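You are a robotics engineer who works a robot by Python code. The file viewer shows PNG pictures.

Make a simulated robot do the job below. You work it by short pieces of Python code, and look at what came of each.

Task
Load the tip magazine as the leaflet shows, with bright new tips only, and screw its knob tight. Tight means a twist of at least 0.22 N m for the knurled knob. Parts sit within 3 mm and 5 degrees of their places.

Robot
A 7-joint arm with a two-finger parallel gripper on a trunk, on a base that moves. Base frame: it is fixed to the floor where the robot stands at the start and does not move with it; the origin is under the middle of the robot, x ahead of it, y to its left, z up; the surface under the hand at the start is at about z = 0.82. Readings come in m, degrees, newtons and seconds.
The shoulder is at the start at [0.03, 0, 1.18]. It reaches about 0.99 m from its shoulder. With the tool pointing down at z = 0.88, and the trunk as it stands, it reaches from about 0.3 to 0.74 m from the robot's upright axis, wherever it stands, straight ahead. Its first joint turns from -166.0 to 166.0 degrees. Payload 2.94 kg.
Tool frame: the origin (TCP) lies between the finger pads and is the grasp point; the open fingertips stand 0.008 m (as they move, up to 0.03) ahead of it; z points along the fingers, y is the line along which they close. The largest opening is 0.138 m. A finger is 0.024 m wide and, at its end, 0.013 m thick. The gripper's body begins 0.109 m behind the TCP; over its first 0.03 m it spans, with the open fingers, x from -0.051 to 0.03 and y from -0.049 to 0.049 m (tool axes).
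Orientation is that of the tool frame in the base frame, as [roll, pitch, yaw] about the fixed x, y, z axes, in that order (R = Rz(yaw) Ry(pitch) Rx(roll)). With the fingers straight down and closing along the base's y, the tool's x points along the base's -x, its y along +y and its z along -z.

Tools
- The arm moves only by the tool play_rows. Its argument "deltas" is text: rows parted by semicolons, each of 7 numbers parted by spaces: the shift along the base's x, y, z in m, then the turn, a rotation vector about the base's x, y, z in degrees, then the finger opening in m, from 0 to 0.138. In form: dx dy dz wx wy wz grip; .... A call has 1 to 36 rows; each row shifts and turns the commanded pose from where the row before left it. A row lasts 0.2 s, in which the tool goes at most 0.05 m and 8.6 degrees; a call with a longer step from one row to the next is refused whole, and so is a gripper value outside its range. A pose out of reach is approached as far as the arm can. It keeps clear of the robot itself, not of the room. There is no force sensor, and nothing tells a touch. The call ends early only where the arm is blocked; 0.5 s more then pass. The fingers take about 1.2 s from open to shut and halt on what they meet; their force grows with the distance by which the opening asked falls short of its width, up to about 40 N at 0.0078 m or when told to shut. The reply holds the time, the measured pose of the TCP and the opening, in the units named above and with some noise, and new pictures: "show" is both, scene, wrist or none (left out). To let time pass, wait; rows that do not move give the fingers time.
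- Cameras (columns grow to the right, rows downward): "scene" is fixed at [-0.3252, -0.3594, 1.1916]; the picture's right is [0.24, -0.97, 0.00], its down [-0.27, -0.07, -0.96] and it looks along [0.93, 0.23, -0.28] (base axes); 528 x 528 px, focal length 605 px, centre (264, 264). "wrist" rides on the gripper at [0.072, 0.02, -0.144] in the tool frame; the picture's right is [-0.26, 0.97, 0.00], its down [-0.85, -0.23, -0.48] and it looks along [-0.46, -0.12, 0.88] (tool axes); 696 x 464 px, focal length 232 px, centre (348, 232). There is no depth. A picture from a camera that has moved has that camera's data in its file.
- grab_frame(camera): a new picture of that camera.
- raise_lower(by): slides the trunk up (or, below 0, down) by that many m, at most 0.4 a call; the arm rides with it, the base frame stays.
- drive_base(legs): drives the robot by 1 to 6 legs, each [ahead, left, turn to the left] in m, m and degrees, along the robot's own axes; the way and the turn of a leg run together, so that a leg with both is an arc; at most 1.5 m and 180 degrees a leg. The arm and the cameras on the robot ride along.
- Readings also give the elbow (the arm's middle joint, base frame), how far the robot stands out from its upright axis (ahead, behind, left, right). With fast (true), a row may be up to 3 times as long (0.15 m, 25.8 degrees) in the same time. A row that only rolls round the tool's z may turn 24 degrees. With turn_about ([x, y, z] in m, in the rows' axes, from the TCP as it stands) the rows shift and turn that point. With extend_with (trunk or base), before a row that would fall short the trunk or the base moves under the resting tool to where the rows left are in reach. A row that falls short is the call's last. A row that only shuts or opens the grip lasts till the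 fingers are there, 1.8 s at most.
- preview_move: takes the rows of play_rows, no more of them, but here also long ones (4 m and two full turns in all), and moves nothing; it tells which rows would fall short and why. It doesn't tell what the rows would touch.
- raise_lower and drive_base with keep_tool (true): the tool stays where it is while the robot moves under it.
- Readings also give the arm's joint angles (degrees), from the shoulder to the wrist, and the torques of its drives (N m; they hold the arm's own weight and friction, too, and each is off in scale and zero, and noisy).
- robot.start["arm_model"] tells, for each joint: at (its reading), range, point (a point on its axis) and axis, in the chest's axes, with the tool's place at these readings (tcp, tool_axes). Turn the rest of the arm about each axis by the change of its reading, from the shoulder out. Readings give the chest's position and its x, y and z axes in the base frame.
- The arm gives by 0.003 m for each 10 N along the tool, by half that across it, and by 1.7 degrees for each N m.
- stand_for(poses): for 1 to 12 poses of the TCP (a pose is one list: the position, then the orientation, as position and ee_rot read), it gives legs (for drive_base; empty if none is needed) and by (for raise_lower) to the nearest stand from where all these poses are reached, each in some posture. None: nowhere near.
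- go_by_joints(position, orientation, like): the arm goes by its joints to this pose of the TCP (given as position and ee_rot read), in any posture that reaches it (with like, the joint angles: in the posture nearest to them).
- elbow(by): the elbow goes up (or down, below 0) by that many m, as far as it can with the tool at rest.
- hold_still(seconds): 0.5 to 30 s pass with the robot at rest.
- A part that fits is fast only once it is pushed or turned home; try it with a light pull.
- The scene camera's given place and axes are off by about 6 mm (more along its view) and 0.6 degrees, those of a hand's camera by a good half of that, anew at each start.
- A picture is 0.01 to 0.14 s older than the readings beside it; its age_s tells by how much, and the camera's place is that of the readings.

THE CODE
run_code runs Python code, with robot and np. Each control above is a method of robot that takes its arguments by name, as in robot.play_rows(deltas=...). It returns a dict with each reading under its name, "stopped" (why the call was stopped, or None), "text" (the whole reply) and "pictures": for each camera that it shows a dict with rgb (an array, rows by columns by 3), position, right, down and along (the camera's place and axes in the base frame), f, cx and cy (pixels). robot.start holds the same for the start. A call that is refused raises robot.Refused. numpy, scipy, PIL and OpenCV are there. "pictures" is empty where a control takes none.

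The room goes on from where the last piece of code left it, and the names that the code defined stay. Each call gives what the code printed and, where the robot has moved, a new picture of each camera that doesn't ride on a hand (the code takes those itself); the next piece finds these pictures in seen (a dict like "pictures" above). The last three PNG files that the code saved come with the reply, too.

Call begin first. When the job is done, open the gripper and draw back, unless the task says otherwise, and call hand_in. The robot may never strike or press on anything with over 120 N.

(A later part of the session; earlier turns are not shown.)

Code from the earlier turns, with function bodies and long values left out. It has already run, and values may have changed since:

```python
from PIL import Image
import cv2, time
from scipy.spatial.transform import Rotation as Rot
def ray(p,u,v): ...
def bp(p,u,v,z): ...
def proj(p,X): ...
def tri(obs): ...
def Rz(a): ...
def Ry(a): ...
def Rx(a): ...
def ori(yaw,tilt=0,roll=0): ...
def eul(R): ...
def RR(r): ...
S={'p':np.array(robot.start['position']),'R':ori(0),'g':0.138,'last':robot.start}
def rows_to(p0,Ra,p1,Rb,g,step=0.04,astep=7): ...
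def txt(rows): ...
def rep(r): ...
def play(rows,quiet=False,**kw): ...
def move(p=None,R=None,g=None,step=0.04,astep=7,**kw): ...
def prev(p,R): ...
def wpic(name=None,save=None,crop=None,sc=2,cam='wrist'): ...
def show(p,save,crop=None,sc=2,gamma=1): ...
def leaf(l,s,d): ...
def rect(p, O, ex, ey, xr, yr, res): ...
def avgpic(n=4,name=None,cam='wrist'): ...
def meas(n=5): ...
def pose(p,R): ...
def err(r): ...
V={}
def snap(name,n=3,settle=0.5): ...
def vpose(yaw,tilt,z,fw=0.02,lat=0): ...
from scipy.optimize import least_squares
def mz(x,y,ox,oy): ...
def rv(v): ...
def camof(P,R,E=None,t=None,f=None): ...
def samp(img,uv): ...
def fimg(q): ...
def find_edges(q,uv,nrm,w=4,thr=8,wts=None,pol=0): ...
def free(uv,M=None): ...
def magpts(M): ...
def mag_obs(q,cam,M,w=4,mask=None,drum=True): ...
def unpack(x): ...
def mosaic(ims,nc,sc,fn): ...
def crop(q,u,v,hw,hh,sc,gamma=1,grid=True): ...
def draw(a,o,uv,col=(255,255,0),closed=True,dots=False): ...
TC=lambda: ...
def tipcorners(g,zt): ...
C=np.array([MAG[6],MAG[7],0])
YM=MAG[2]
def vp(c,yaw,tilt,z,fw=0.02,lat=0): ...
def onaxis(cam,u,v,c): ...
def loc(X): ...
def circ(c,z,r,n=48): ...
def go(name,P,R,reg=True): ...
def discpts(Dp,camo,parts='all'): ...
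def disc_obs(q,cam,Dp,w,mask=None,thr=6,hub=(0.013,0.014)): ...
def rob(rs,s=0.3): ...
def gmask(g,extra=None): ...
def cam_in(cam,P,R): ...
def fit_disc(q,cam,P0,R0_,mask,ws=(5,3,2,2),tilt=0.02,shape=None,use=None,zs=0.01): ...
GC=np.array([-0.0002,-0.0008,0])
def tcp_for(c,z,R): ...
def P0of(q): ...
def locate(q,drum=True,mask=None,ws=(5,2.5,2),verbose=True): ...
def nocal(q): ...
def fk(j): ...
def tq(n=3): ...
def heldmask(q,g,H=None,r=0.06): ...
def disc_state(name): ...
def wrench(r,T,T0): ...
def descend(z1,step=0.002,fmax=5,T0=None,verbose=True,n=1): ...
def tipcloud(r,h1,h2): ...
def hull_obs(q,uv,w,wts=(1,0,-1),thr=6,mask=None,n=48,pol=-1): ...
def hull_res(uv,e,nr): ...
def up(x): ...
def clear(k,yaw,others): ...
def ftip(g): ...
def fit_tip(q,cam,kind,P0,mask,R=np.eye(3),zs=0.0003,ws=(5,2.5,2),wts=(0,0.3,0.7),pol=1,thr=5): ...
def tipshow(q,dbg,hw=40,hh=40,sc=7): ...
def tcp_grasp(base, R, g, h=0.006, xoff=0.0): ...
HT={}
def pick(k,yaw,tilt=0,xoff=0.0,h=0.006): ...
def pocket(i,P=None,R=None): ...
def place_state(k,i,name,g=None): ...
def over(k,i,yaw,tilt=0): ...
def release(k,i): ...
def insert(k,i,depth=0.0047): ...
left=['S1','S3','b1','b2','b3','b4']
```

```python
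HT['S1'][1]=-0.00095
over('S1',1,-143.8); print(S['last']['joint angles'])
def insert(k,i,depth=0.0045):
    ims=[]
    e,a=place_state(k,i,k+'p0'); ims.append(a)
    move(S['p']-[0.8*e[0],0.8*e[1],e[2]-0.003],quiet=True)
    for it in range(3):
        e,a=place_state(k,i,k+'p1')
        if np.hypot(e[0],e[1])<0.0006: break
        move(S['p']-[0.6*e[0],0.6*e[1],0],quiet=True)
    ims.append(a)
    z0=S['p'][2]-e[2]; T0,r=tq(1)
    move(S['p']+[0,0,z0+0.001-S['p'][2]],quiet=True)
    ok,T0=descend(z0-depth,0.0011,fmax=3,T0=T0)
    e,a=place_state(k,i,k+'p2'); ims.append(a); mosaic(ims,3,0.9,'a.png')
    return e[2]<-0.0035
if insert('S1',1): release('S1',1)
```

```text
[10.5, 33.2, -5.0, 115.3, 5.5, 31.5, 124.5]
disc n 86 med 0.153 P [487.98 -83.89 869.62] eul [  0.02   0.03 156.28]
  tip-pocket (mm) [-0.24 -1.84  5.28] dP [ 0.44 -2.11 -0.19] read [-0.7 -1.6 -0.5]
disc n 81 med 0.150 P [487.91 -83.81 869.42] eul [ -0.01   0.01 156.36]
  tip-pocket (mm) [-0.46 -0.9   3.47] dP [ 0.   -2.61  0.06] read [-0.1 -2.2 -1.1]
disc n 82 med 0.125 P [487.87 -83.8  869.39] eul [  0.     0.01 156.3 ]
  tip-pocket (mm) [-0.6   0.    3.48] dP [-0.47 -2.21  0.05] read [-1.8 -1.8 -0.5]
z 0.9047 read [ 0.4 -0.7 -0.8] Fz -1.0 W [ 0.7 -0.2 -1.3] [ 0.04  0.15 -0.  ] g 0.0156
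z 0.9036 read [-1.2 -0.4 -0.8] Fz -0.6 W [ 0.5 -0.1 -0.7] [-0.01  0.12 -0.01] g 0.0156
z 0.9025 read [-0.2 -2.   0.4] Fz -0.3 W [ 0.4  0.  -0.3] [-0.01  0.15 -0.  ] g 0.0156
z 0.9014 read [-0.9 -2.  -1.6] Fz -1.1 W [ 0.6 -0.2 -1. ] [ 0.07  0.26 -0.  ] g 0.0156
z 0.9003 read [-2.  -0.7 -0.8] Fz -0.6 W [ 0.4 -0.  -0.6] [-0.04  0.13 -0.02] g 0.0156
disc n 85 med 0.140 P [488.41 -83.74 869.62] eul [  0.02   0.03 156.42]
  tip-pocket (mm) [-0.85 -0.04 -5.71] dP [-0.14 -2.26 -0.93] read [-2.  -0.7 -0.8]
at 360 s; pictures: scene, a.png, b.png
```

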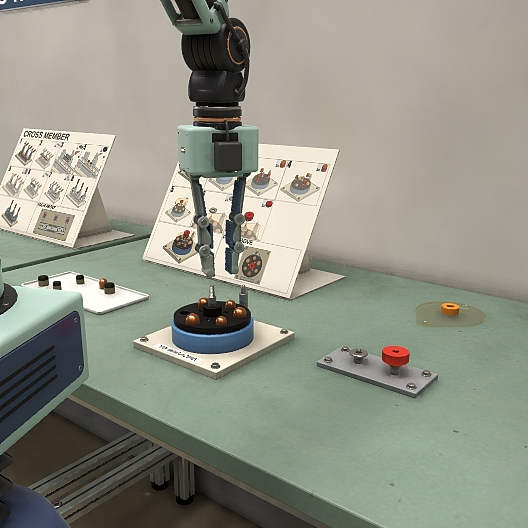

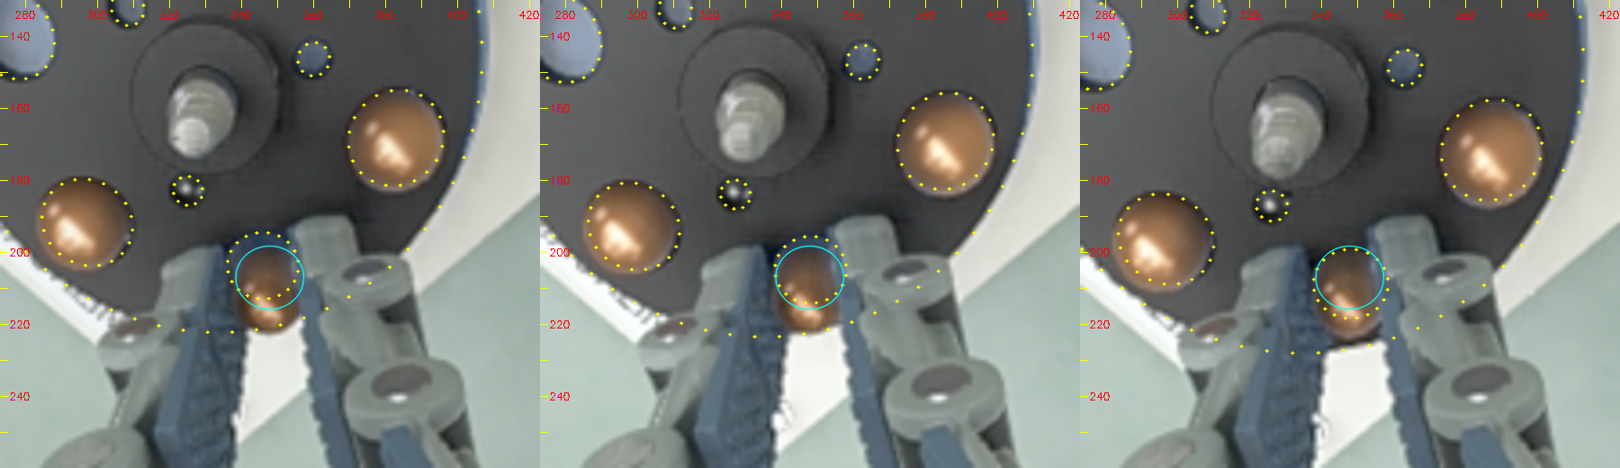

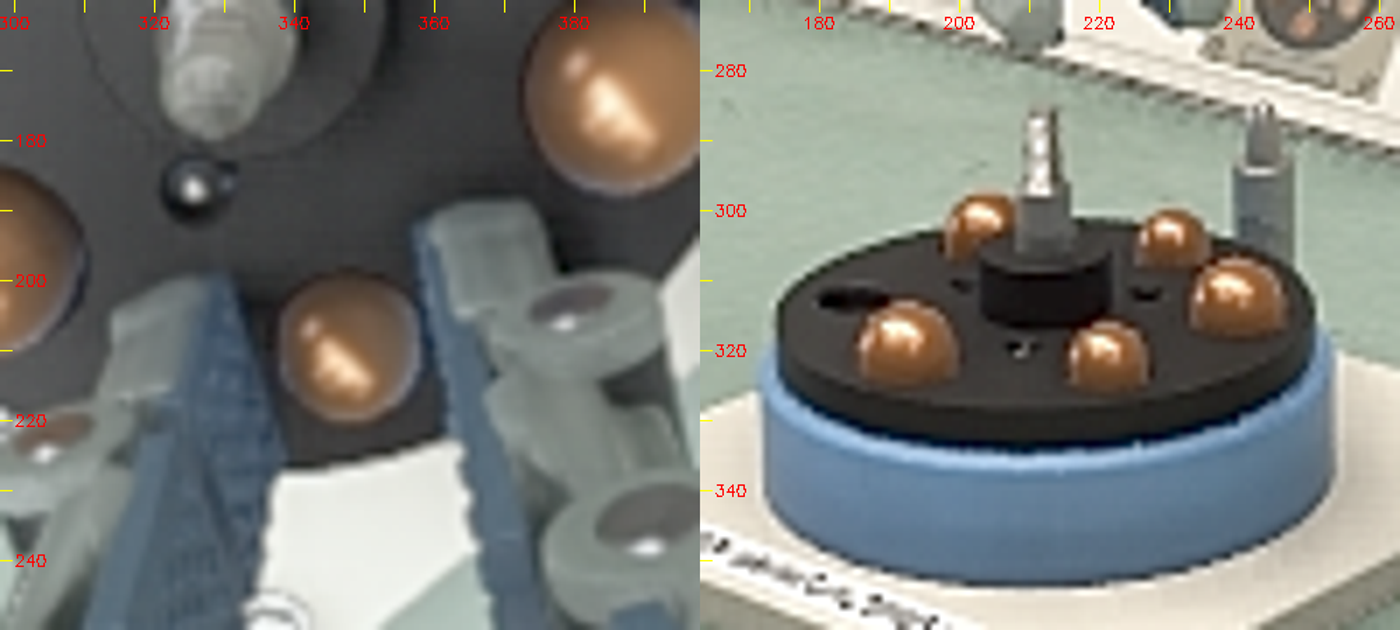

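```python
DISCM=(np.array([0.4878,-0.0838,0.8693]),Rz(156.3))
move([0.50,-0.03,0.99],ori(-50,0),quiet=True)
move([0.64,0.17,0.975],ori(55,0),quiet=True); print(S['last']['joint angles'])
pick('S3',55)
```

```text
[3.1, 57.1, 37.3, 64.8, -33.2, 68.5, -21.8]
above [ 0.92  0.61 -0.13] 71 0.07 read [-0.2  1.7  0.1]
down 0.003 Fz 0.2 [-1.1  0.3  0.4]
down 0 Fz 0.7 [-2.  -1.6  0. ]
at [ 0.63  2.   -0.11] 55 0.12
width 0.0163 read [-2.1 -1.5 -0.1]
in tool [-2.36 -0.96 35.37] 6 0.08 width 0.0163
at 378 s; pictures: scene, a.png
```

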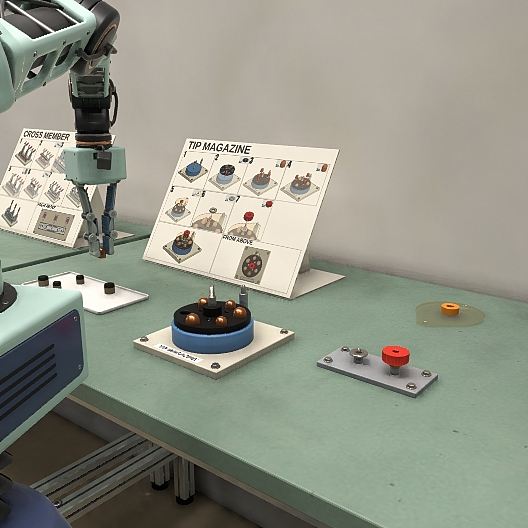

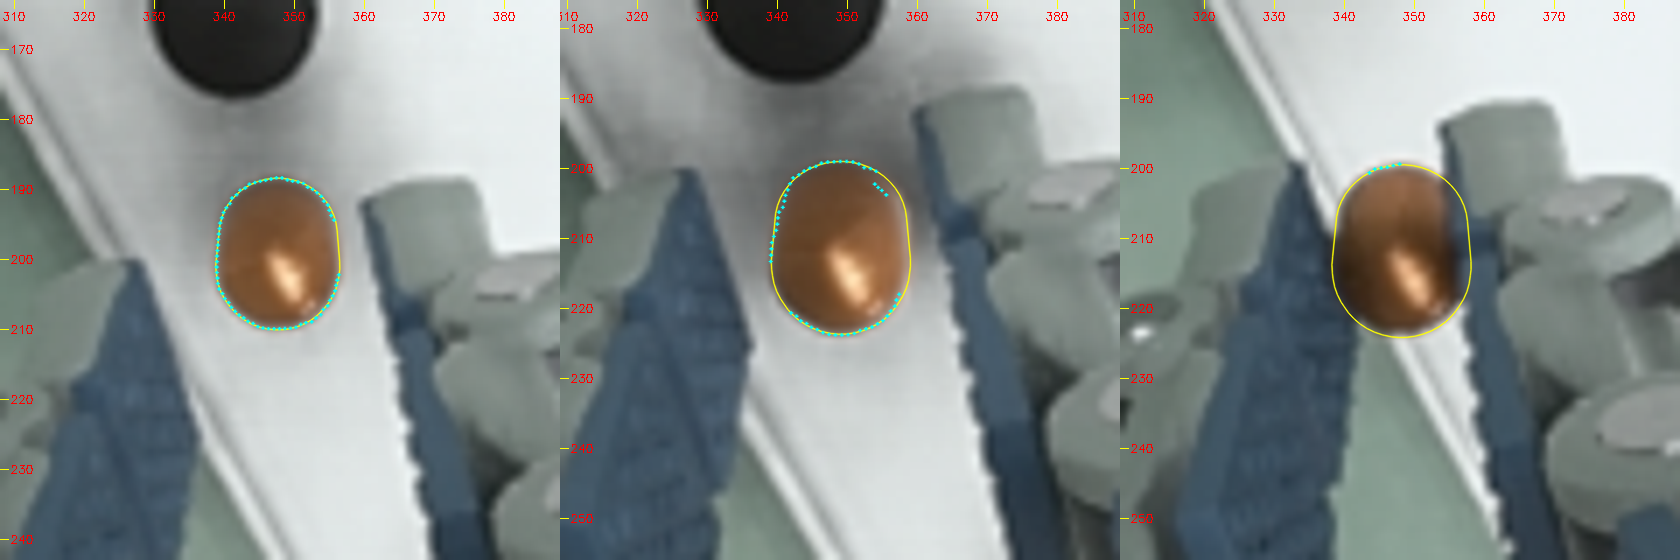

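```python
over('S3',5,96.3); print(S['last']['joint angles'])
if insert('S3',5): release('S3',5)
```

```text
[40.5, 44.1, 44.3, 111.7, -45.4, 43.5, -65.4]
disc n 65 med 0.214 P [487.75 -84.11 868.94] eul [  0.01  -0.01 156.56]
  tip-pocket (mm) [-1.36 -2.55  6.42] dP [-1.54 -2.79  0.07] read [-2.3 -3.  -0.2]
disc n 63 med 0.210 P [487.69 -84.14 868.93] eul [ -0.01  -0.01 156.79]
  tip-pocket (mm) [ 0.33 -0.03  2.7 ] dP [-1.16 -2.37 -0.23] read [-0.4 -2.1 -0. ]
z 0.9045 read [-1.2 -2.   1.3] Fz 0.4 W [-0.7 -0.2  0.4] [ 0.05 -0.22  0.  ] g 0.0163
z 0.9034 read [-1.1 -1.5  0.6] Fz 0.6 W [ 1.5  0.5 -0.3] [-0.04  0.24 -0.04] g 0.0163
z 0.9023 read [-1.  -1.2  1.3] Fz 2.5 W [1.6 0.6 1.4] [ 0.12  0.18 -0.02] g 0.0163
z 0.9012 read [-1.  -1.3  2.4] Fz 2.4 W [0.4 0.3 1.7] [ 0.19 -0.13 -0.01] g 0.0163
z 0.9001 read [-0.4 -1.6  1. ] Fz 0.2 W [ 0.4  0.  -0.1] [0.1  0.01 0.01] g 0.0163
disc n 64 med 0.182 P [487.53 -84.33 869.05] eul [ -0.01  -0.01 156.88]
  tip-pocket (mm) [-0.17  0.67 -3.88] dP [-1.88 -1.85  0.5 ] read [-0.4 -1.6  1. ]
at 395 s; pictures: scene, a.png, b.png
```

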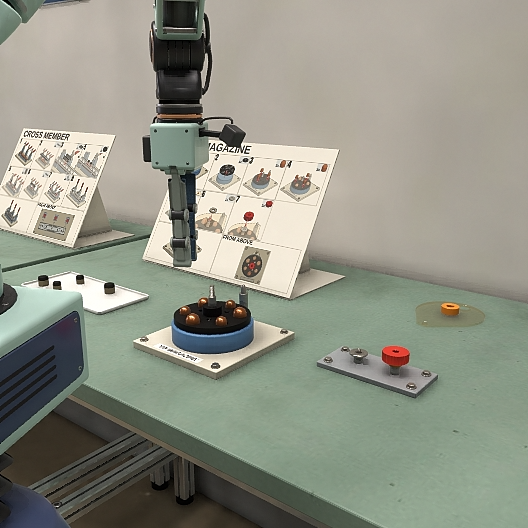

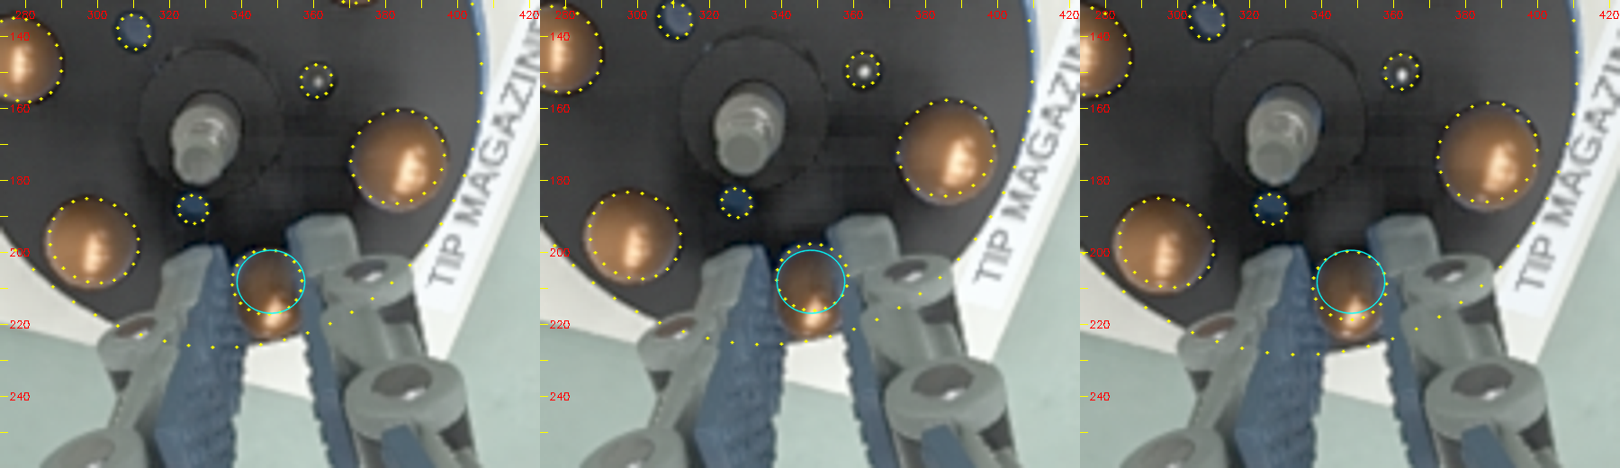

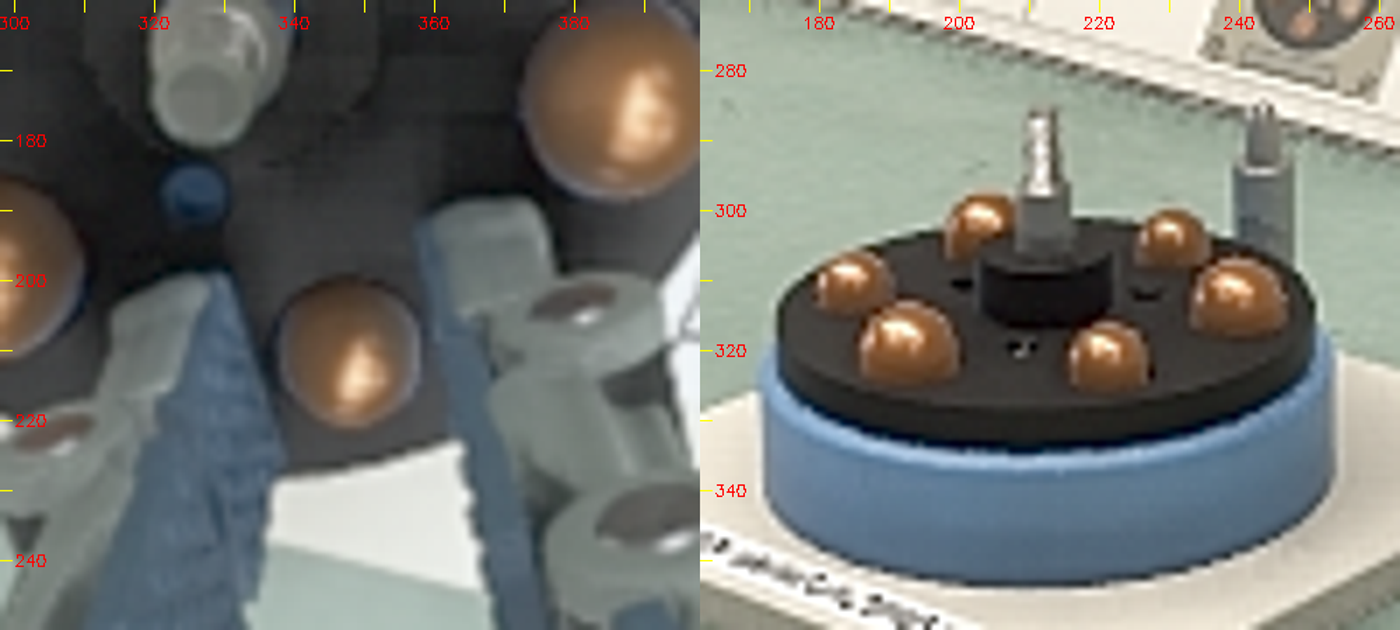

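```python
CV=np.array([0.712,-0.44,0])
move([0.48,-0.15,1.02],ori(20,0),g=0.138,quiet=True)
move([0.55,-0.33,1.0],ori(-32,15),quiet=True); print(S['last']['joint angles'])
ims=[]
for n,v in (('v0',(-32,28,0.95,0.0)),('v1',(-32,45,0.90,0.045)),('v2',(-5,40,0.90,0.02)),('v3',(-60,40,0.90,0.02))):
    P,R=vp(CV,*v); t_=robot.preview_move(deltas=txt(rows_to(S['p'],S['R'],P,R,0.138)))['text']
    if 'every row' not in t_: print(n,t_); continue
    q=go(n,P,R); ims.append(crop(q,*proj(q['cam'],CV+[0,0,0.825]),115,85,3)[0])
mosaic(ims,2,1,'a.png')
```

```text
[45.5, 38.4, 18.4, 89.5, -17.3, 39.7, 11.9]
v0 (array([0.1, 2. , 0.3]), array([ 0.33,  0.03, -0.26])) [38.7, 68.4, 16.0, 43.3, -19.0, 42.1, 6.9] None
v1 (array([ 1.2, -0.5,  3.2]), array([ 0.17,  0.13, -0.23])) [36.8, 72.5, 9.0, 50.7, -21.7, 12.9, 13.9] None
v2 (array([-0.9, -1.3,  0.9]), array([ 0.32,  0.17, -0.04])) [54.3, 79.9, 44.3, 44.5, -25.7, 31.6, -32.2] None
v3 (array([ 0.2, -2. , -0.6]), array([ 0.02, -0.43, -0.08])) [21.3, 74.4, -15.0, 45.7, -19.4, 29.1, 53.5] None
at 407 s; pictures: scene, a.png
```

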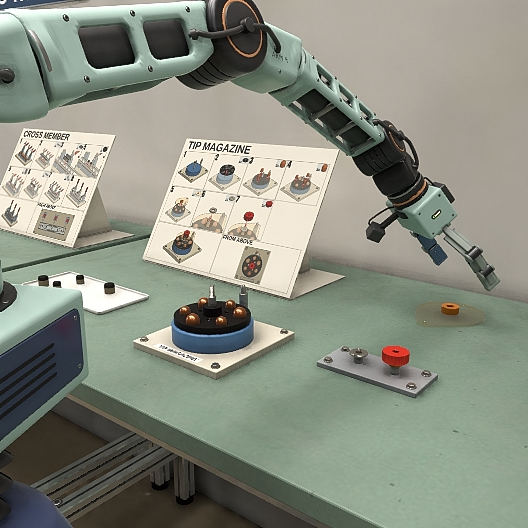

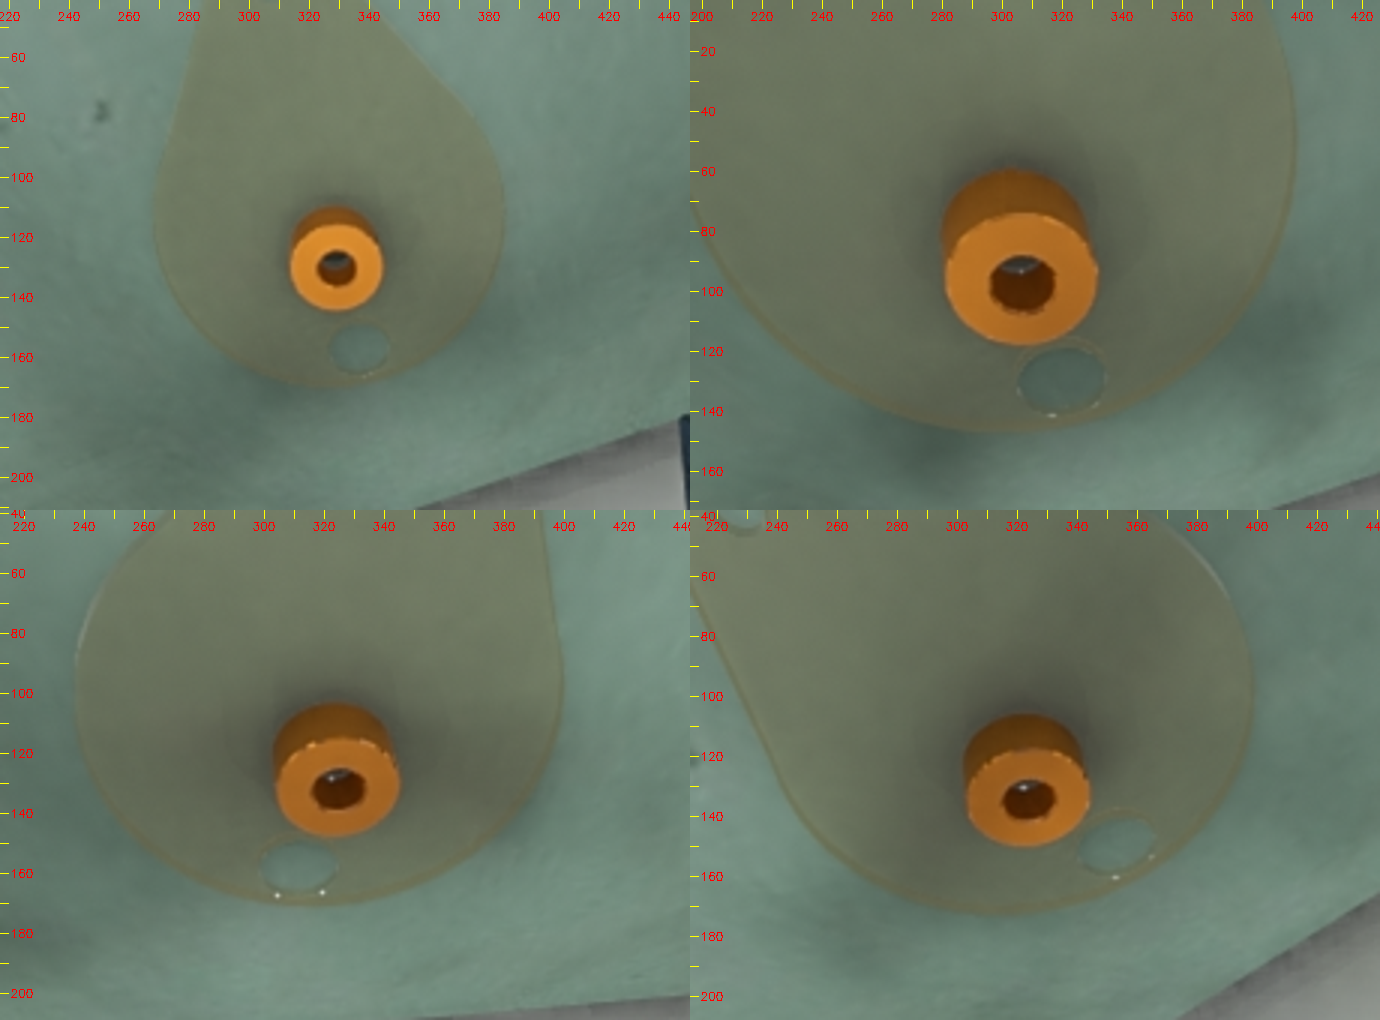

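```python
ns=['v0','v1','v2','v3']
X,rs=tri([(V['v0']['cam'],329.3,130.6),(V['v1']['cam'],306.7,97.5),(V['v2']['cam'],325,132),(V['v3']['cam'],324,135)]); print(X,rs)
# fit hub as a cylinder hull
def cyl(r,z0,z1,n=64): return np.vstack([circ((0,0),z0,r,n),circ((0,0),z1,r,n)])
x=np.r_[X[0],X[1],0.823,X[2],0.0135,np.zeros(24)]
def up(x): return cyl(x[4],x[2],x[3])+[x[0],x[1],0],[camof(V[n]['P']+x[5+6*i:8+6*i],rv(x[8+6*i:11+6*i])@V[n]['R']) for i,n in enumerate(ns)]
for w in (5,3,2):
    cl,cams=up(x); obs=[hull_obs(V[n],proj(c,cl),w,wts=(0,0,1),pol=1,n=60,thr=3) for n,c in zip(ns,cams)]
    def res(x,only=False):
        cl,cams=up(x); rs=np.concatenate([hull_res(proj(c,cl),*o) for c,o in zip(cams,obs)])
        if only: return rs
        pv=x[5:].reshape(-1,6); return np.concatenate([rob(rs,0.3 if w<4 else 1),(pv[:,:3]/0.001).ravel(),(pv[:,3:]/0.002).ravel()])
    x=least_squares(res,x,x_scale=1e-3).x; print(len(res(x,True)),np.median(np.abs(res(x,True))))
print(x[:5]*1000,x[5:].reshape(-1,6)*1000); cl,cams=up(x); CVH=x[:5].copy(); CV=np.array([x[0],x[1],0])
for n,c in zip(ns,cams): V[n]['cam']=c
ims=[]
for n in ns:
    c=dict(V[n]['cam']); c['rgb']=V[n]['rgb']; a=rect(c,[CV[0],CV[1],0.823],-Rz(-32)[:,1],-Rz(-32)[:,0],(-0.07,0.07),(-0.07,0.1),0.00025)
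    a=np.clip((a.astype(float)-60)*2.6,0,255).astype(np.uint8); cv2.line(a,(280,0),(280,680),(255,0,0),1); cv2.line(a,(0,280),(560,280),(255,0,0),1); ims.append(a)
mosaic(ims,2,1,'a.png')
```

```text
[ 0.709  -0.4418  0.8345] [array([ 0.5, -0. ]), array([0.8, 1.5]), array([-0.5, -0.5]), array([-0.9, -0.5])]
240 0.22026458080786426
240 0.137148571848428
238 0.1354021015223026
[ 707.5788 -440.2218  826.2009  836.5801   14.2249] [[-0.5676  1.1927  1.8077  0.6035  0.1501  0.0211]
 [ 0.5986 -0.2978  0.2883  0.2626 -0.1967  0.0026]
 [ 0.7311  0.905  -0.7188  0.1567  0.1695 -0.0692]
 [-0.7587 -1.8026 -1.3759 -0.2461 -0.3072  0.1469]]
at 407 s; pictures: a.png
```

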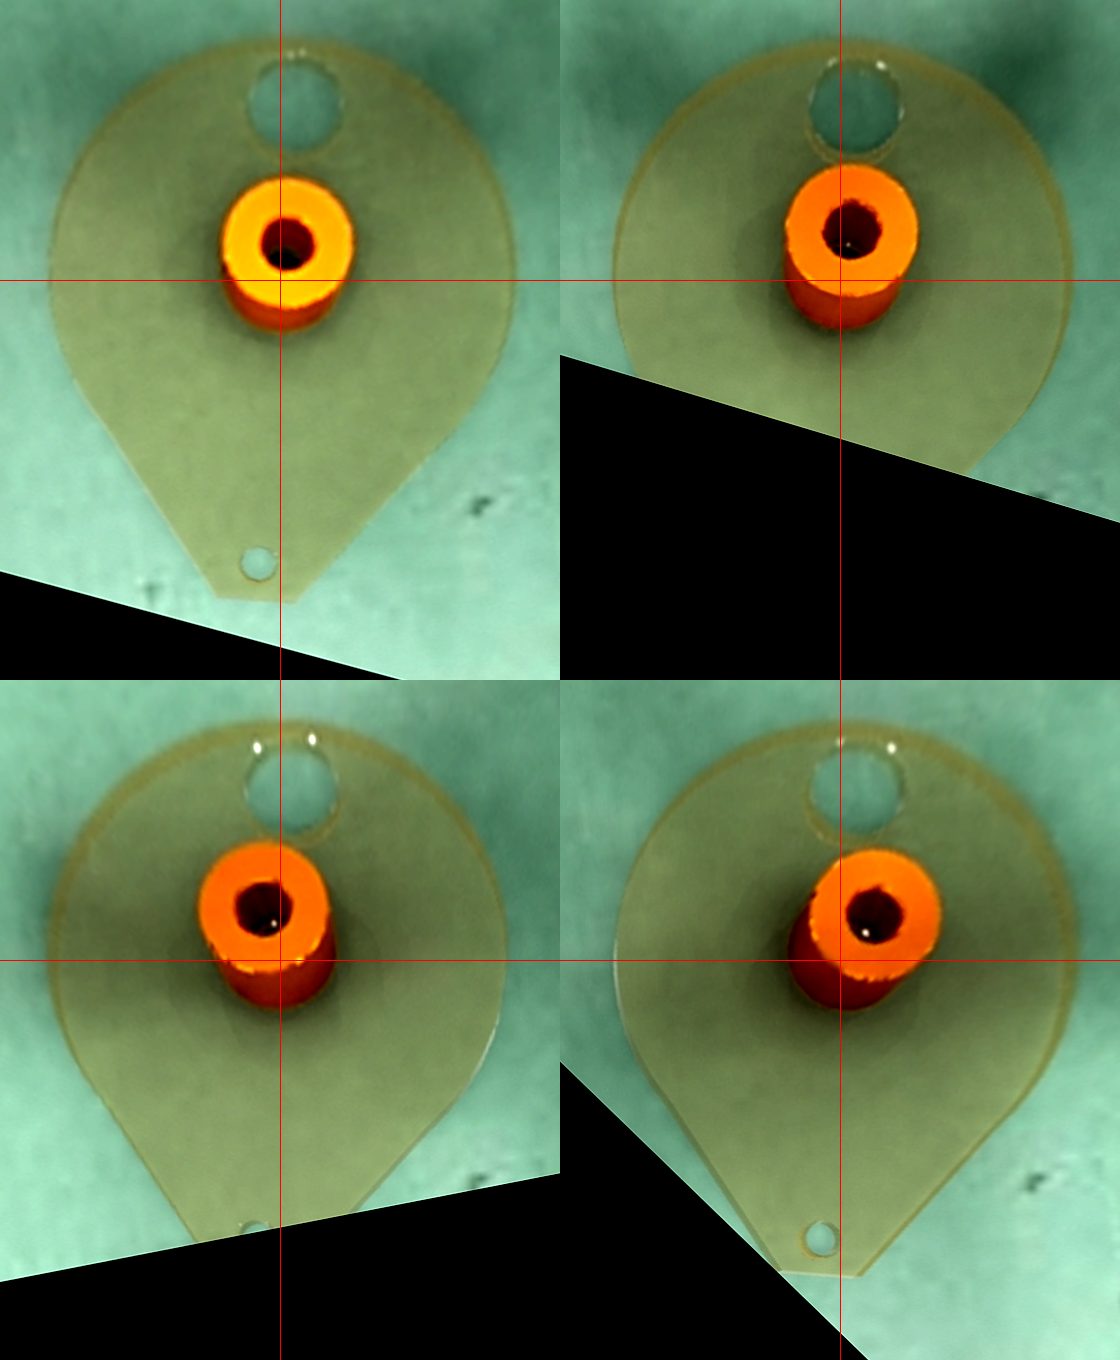

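```python
def path_rows(wps,g,step=0.05,astep=8.5):
    rows=[];p=S['p'];R=S['R']
    for P_,R_ in wps: rows+=rows_to(p,R,P_,R_,g,step,astep); p=np.array(P_);R=R_
    return rows
def long_rows(wps,g):
    rows=[];p=S['p'];R=S['R']
    for P_,R_ in wps: rows.append(list(np.array(P_)-p)+list(Rot.from_matrix(R_@R.T).as_rotvec(degrees=True))+[g]); p=np.array(P_);R=R_
    return rows
TC_=24
for y0,dy in ((-45,191.6),(-32,191.6),(-32,-168.4),(-20,-168.4)):
    R=ori(y0,TC_); Pg=tcp_grasp([CV[0],CV[1],0.824],R,0.029,0.0035,0.007)
    wps=[(Pg-R[:,2]*0.06,R),(Pg,R),(Pg+[0,0,0.02],R),(Pg+[-0.08,0.05,0.12],R)]
    for k in range(1,7): wps.append(([0.55-0.06*k/6,-0.25+0.165*k/6,1.0],ori(y0+dy*k/6,TC_)))
    Rf=ori(y0+dy,TC_); wps.append((tcp_grasp([C[0],C[1],0.884],Rf,0.029,0.0035,0.007),Rf))
    print(y0,dy,robot.preview_move(deltas=txt(long_rows(wps,0.04)))['text'])
```

```text
-45 191.6 every row is in reach
-32 191.6 every row is in reach
-32 -168.4 every row is in reach
-20 -168.4 every row is in reach
at 407 s; pictures: scene
```

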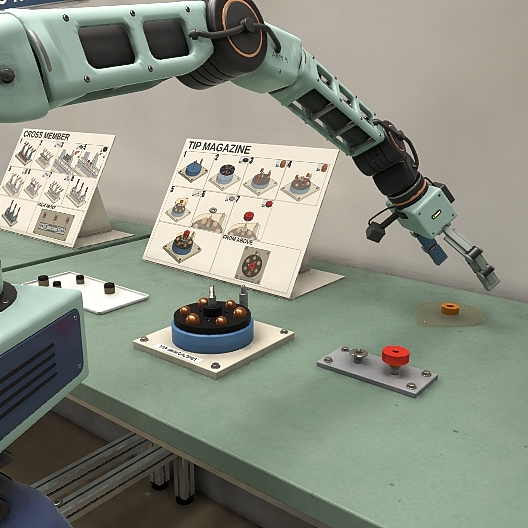

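```python
R=ori(-40,24); g=0.042; XO=0.007
def cover_tcp(c,zlow,R,g,xo=XO):
    # low corner of the fingertips at height zlow; hub axis crosses the end edge at tool x = xo
    P=np.array([c[0],c[1],0])-R@(GC+[xo,0,ftip(g)]); P[2]=zlow-(R@np.array([0.012,0,ftip(g)]))[2]; return P
move(cover_tcp(CV,0.89,R,g)-[0.015,-0.01,0],R,g=g,quiet=True)
r=move(cover_tcp(CV,0.848,R,g),R,step=0.015); print(r['joint angles'])
def fit_cyl(q,cam,P0,r,h,mask,zs=0.0003,ws=(5,2.5,2),wts=(0,0,1),pol=1,thr=3,Rr=np.eye(3)):
    cl=cyl(r,0,h)@Rr.T; x=np.zeros(3)
    for w in ws:
        e,nr=hull_obs(q,proj(cam,cl+P0+x),w,wts=wts,pol=pol,mask=mask,n=80,thr=thr)
        f=lambda x: np.r_[rob(hull_res(proj(cam,cl+P0+x),e,nr),0.3 if w<4 else 1),x[:2]/0.005,x[2]/zs]
        x=least_squares(f,x,x_scale=1e-3).x
    rs=hull_res(proj(cam,cl+P0+x),e,nr)
    return P0+x,len(e),np.median(np.abs(rs)),(proj(cam,cl+P0+x),e)
q=snap('cg0'); cam=camof([q['cp'][0],q['cp'][1],P0of(q)[2]],q['cR'])
B,n,med,dbg=fit_cyl(q,cam,np.array([CV[0],CV[1],0.8245]),0.0144,0.0105,gmask(g),zs=0.001); print(B*1000,n,med)
a=tipshow(q,dbg,95,130,4); Image.fromarray(a).save('a.png')
```

```text
t 409.9 pos [0.7002, -0.4369, 0.8804] rot [179.4, 24.0, 139.7] g 0.0424 stop None
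[34.9, 75.3, 8.6, 39.0, -15.2, 42.6, 14.8]
[ 710.2807 -439.2792  827.3847] 80 0.12088345872675887
at 410 s; pictures: scene, a.png
```

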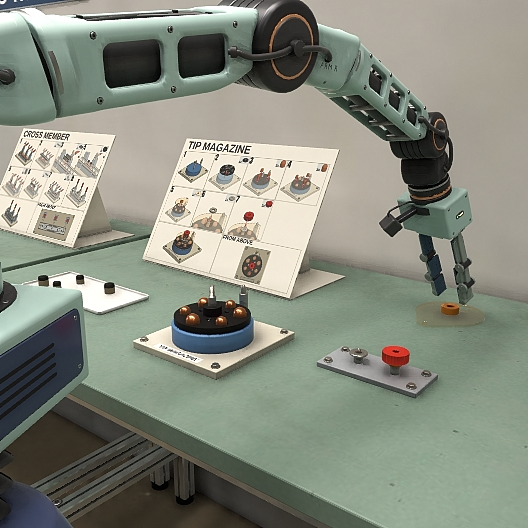

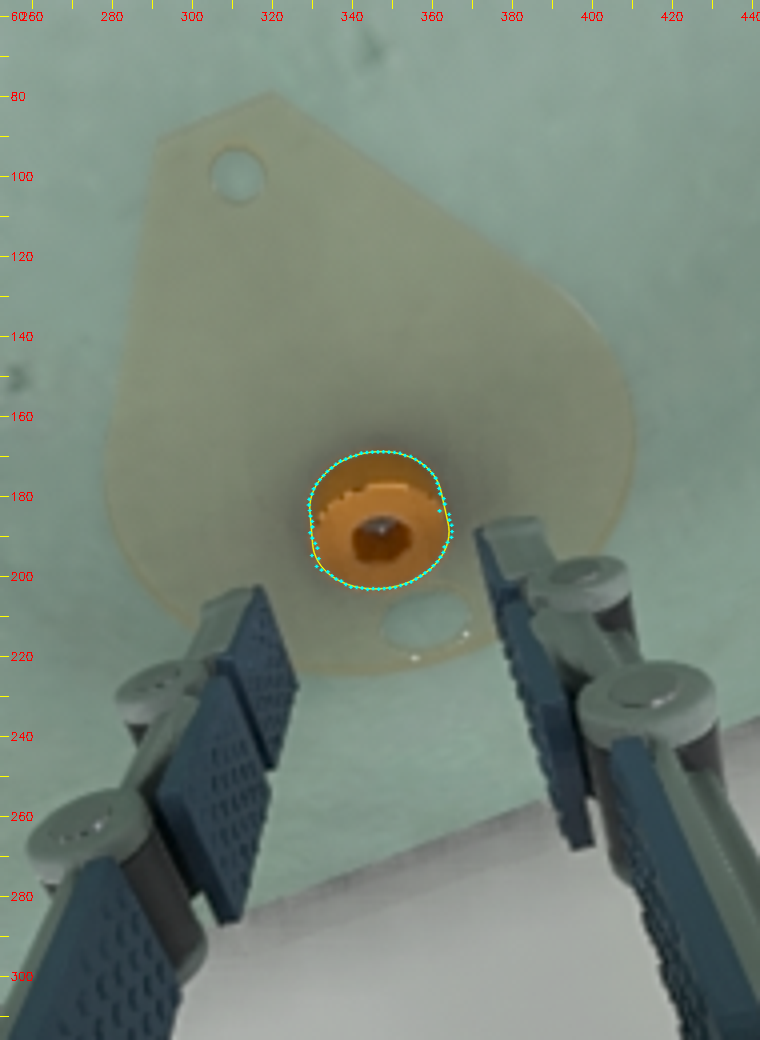

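```python
for rr,hh in ((0.0144,0.0105),(0.0148,0.011),(0.015,0.012)):
    B,n,med,dbg=fit_cyl(q,cam,np.array([CV[0],CV[1],0.8235]),rr,hh,gmask(g),zs=0.00005); print(rr,hh,B*1000,n,round(med,3))
B,n,med,dbg=fit_cyl(q,cam,np.array([CV[0],CV[1],0.8235]),0.0148,0.011,gmask(g),zs=0.00005)
CV2=0.5*(B+CV); CV2=B*0.7+CV*0.3
move(cover_tcp(CV2,0.838,R,g),R,step=0.005,quiet=True)
q=snap('cg1'); cam=camof([q['cp'][0],q['cp'][1],P0of(q)[2]],q['cR'])
B,n,med,dbg=fit_cyl(q,cam,np.array([CV[0],CV[1],0.8235]),0.0148,0.011,gmask(g),zs=0.00005); print(B*1000,n,med, Rz(40)@(B-CV2)*1000)
CV2=0.5*(B+CV2)
move(cover_tcp(CV2,0.835,R,g),R,quiet=True)
ok,T0=descend(cover_tcp(CV2,0.821,R,g)[2],0.0015,fmax=2.5)
q=snap('cg2'); print('zlow',(q['cp']+R@np.array([0.012,0,ftip(g)]))[2],(q['rp']+R@np.array([0.012,0,ftip(g)]))[2])
a,o=crop(q,348,170,95,110,4); Image.fromarray(a).save('a.png')
```

```text
0.0144 0.0105 [ 712.3053 -441.4334  823.5359] 80 0.462
0.0148 0.011 [ 712.4325 -441.6364  823.4897] 80 0.152
0.015 0.012 [ 712.5765 -441.6928  823.4743] 80 0.37
[ 710.3863 -442.7269  823.4967] 80 0.10093101259877812 [  0.5217  -1.5398 247.0539]
z 0.8667 read [-0.8  0.1  0.8] Fz -0.3 W [ 3.  -1.9 -0.8] [ 0.43  0.7  -0.03] g 0.0424
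z 0.8652 read [-0.2 -0.8  0.6] Fz -0.3 W [ 0.4 -0.1 -0.5] [-0.02  0.06 -0.02] g 0.0424
z 0.8637 read [-0.4 -0.7  0.3] Fz -0.2 W [ 1.5 -1.  -0.5] [0.23 0.31 0.01] g 0.0424
z 0.8622 read [-0.4 -1.7  0. ] Fz -0.3 W [ 1.1 -0.6 -0.5] [ 0.12  0.26 -0.02] g 0.0424
z 0.8607 read [0.  0.6 0.9] Fz -0.2 W [ 0.1  0.2 -0.2] [-0.06  0.02 -0.02] g 0.0424
z 0.8592 read [-1.  -0.4  0.4] Fz -0.0 W [-1.   0.6  0.2] [-0.12 -0.22  0.04] g 0.0424
z 0.8577 read [ 0.2 -0.1  1. ] Fz -0.1 W [ 0.6 -0.4 -0.2] [ 0.08  0.13 -0.01] g 0.0424
z 0.8562 read [-1.5 -0.8  0.6] Fz 0.0 W [0.1 0.1 0.1] [0.03 0.04 0.02] g 0.0424
z 0.8547 read [-1.4  0.   1.5] Fz 0.7 W [ 0.3 -0.2  0.7] [0.1  0.11 0.04] g 0.0424
z 0.8542 read [-1.4  0.   2. ] Fz 2.3 W [ 0.6 -0.3  2.1] [0.05 0.09 0.03] g 0.0424
zlow 0.821 0.8230067391736914
at 424 s; pictures: scene, a.png
```

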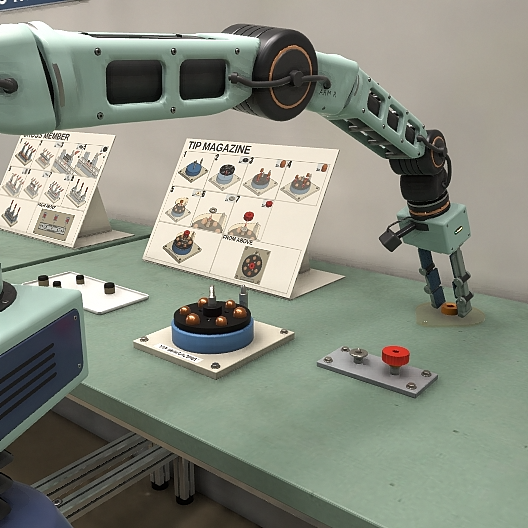

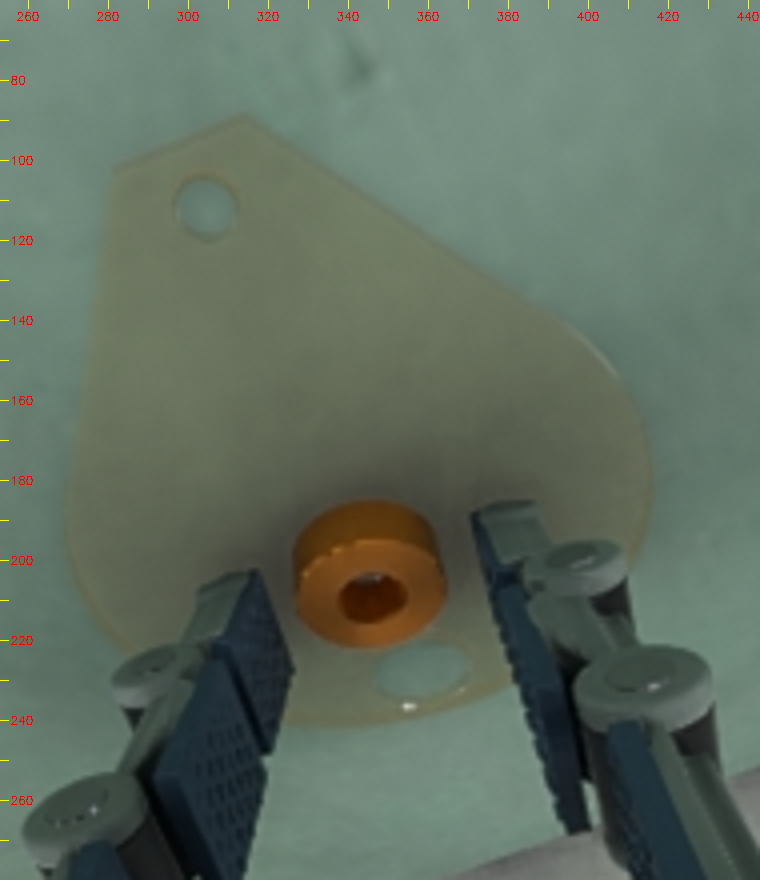

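```python
cam=camof([q['cp'][0],q['cp'][1],q['rp'][2]],q['cR'])
B,n,med,dbg=fit_cyl(q,cam,np.array([CV2[0],CV2[1],0.823]),0.0148,0.011,gmask(g),zs=0.00005); d=Rz(40)@(B-CV2); print(B*1000,n,med,d*1000)
print('nose',bp(cam,304.8,112,0.822)-B)
move(S['p']+Rz(-40)@np.array([np.clip(d[0],-0.002,0.002)*0.7,d[1]*0.7,0])+[0,0,0.0025],quiet=True)
play([[0,0,0,0,0,0,0.034]],quiet=True); r=play([[0,0,0,0,0,0,0.018]])
q=snap('cg3'); a=crop(q,348,170,95,110,4)[0]
move(S['p']+[-0.001,0.001,0.012],step=0.003,quiet=True); r=move(S['p']+[-0.035,0.022,0.05],step=0.015)
q=snap('cg4'); b=crop(q,348,170,95,110,4)[0]; mosaic([a,b],2,1,'a.png')
```

```text
[ 710.8516 -443.0877  823.0349] 73 0.1672437512598055 [  0.8492  -0.7472 123.0651]
nose [-0.0588  0.0438 -0.001 ]
t 425.8 pos [0.7049, -0.4373, 0.858] rot [179.5, 24.0, 139.7] g 0.0298 stop None
t 429.2 pos [0.6691, -0.4177, 0.9186] rot [179.5, 24.0, 139.7] g 0.0298 stop None
at 430 s; pictures: scene, a.png
```

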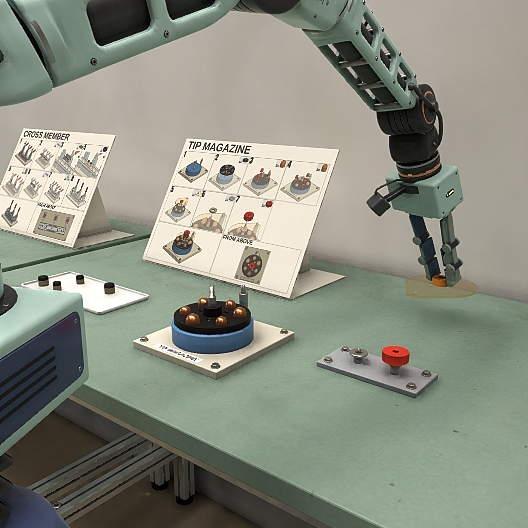

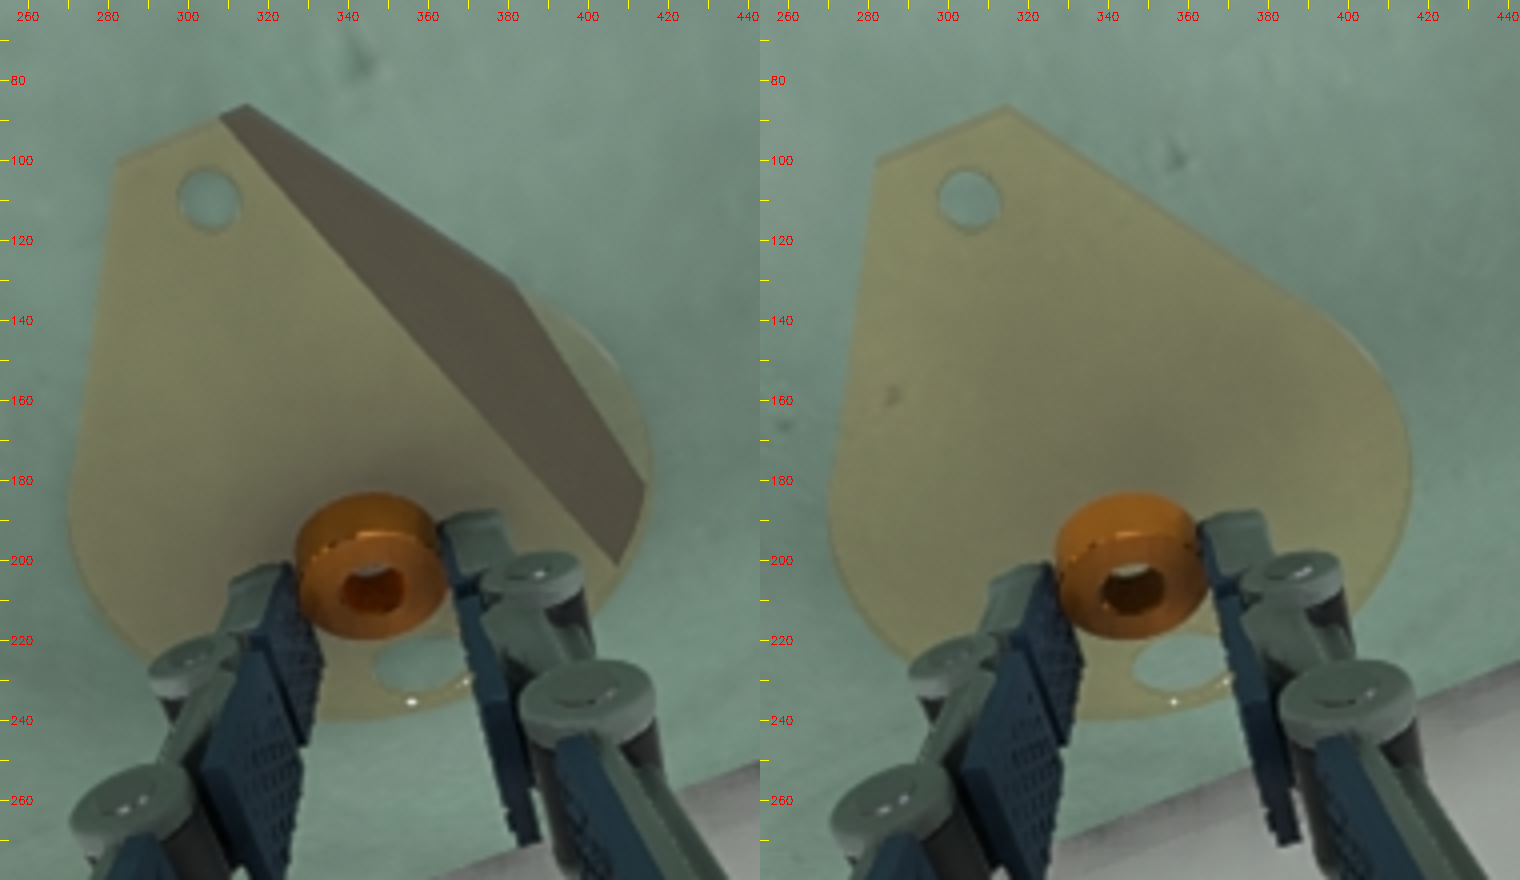

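```python
q=V['cg4']; Ra=V['cg3']['rR']; cam=camof(np.zeros(3),Ra)
def fit_circ(q,cam,P0,r,w=(3,2,1.5),wts=(1,0,-1),pol=-1,thr=1.5,mask=None,rfree=True,n=40):
    x=np.zeros(3)
    for ww in w:
        pts=circ(P0[:2]+x[:2],P0[2],r+x[2],n); uv=proj(cam,pts); c=proj(cam,np.r_[P0[:2]+x[:2],P0[2]]); t=np.roll(uv,-1,0)-np.roll(uv,1,0); t/=np.linalg.norm(t,axis=1)[:,None]; nr=np.stack([t[:,1],-t[:,0]],1); nr*=np.sign(((uv-c)*nr).sum(1))[:,None]
        e,ok=find_edges(q,uv,nr,ww,thr,wts=wts,pol=pol)
        if mask is not None: ok&=free(uv,mask)
        f=lambda x: np.r_[rob(((proj(cam,circ(P0[:2]+x[:2],P0[2],r+x[2],n))-e)*nr).sum(1)[ok]),x[:2]/0.005,x[2]/(0.002 if rfree else 1e-5)]
        x=least_squares(f,x,x_scale=1e-3).x
    return np.r_[P0[:2]+x[:2],P0[2]],r+x[2],ok.sum(),e[ok]
for zt in (-0.033,-0.034,-0.035,-0.036):
    B0=bp(cam,346,196,zt); B,n,med,dbg=fit_cyl(q,cam,B0,0.0148,0.011,gmask(0.03),zs=0.00002)
    N,rn,nn,e=fit_circ(q,cam,bp(cam,305.5,110,zt-0.0015),0.0045,wts=(0,0,1),pol=-1)
    d=N-B; print(zt,B*1000,n,round(med,2),'nose',np.linalg.norm(d[:2])*1000,np.degrees(np.arctan2(d[1],d[0])),rn*1000,nn)
a,o=crop(q,335,160,70,70,7); draw(a,o,dbg[1],dots=True); draw(a,o,e,dots=True); draw(a,o,proj(cam,circ(B,B[2]+0.011,0.006))); draw(a,o,proj(cam,circ(B,B[2],0.058,100))); Image.fromarray(a).save('a.png')
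```

```text
-0.033 [  3.8126  -3.8684 -33.0016] 43 0.09 nose 72.33097359015537 143.24319923266327 3.8047820851785366 40
-0.034 [  4.4238  -4.5412 -33.9988] 43 0.08 nose 72.82867914180375 143.25756636070528 3.8321346993315593 40
-0.035 [  5.0343  -5.2049 -34.9965] 44 0.17 nose 73.3204922034421 143.2771734106526 3.8594835826650535 40
-0.036 [  5.6102  -5.829  -35.9958] 44 0.24 nose 73.76079076723957 143.30508127493852 3.886830135557932 40
at 430 s; pictures: a.png
```

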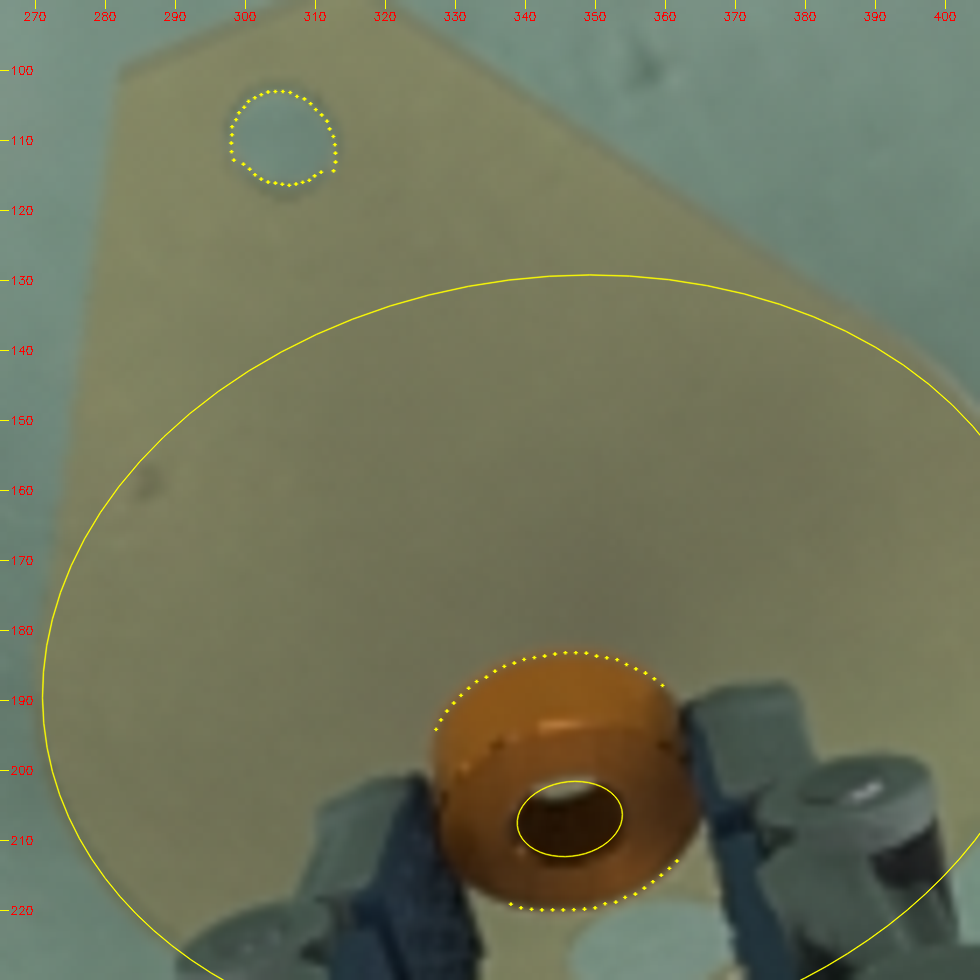

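```python
HC=Ra.T@np.array([0.00442,-0.00454,-0.034]); HN=Ra.T@(np.array([0.00442,-0.00454,-0.034])+Rz(143.26)[:,0]*0.072); print(HC*1000,HN*1000)
dy=YM-143.26+360
Rf=Rz(dy)@Ra
def cov_P(c,z,R): return np.array([c[0],c[1],z])-R@HC
move([0.60,-0.36,1.02],step=0.025,quiet=True)
for k in range(1,7):
    Rk=Rz(dy*k/6)@Ra; r=move(cov_P([0.55-0.075*k/6,-0.30+0.20*k/6],0.985,Rk),Rk,astep=6,quiet=True)
    print(r['joint angles'],r['stopped'])
    if r['stopped']: break
```

```text
[ 8.066  -0.8861 33.62  ] [73.7071 -5.2271  4.3557]
[58.3, 29.4, 31.8, 107.9, -10.7, 24.8, -15.6] None
[73.5, 38.1, 50.1, 104.7, -13.8, 35.9, -46.6] None
[75.1, 47.1, 58.2, 97.2, -18.6, 52.6, -72.4] None
[70.2, 54.4, 63.0, 89.6, -25.5, 68.8, -93.8] None
[61.4, 58.6, 65.0, 83.6, -31.9, 82.6, -114.9] None
[53.7, 61.0, 67.9, 83.1, -40.3, 91.5, -134.3] None
at 441 s; pictures: scene
```

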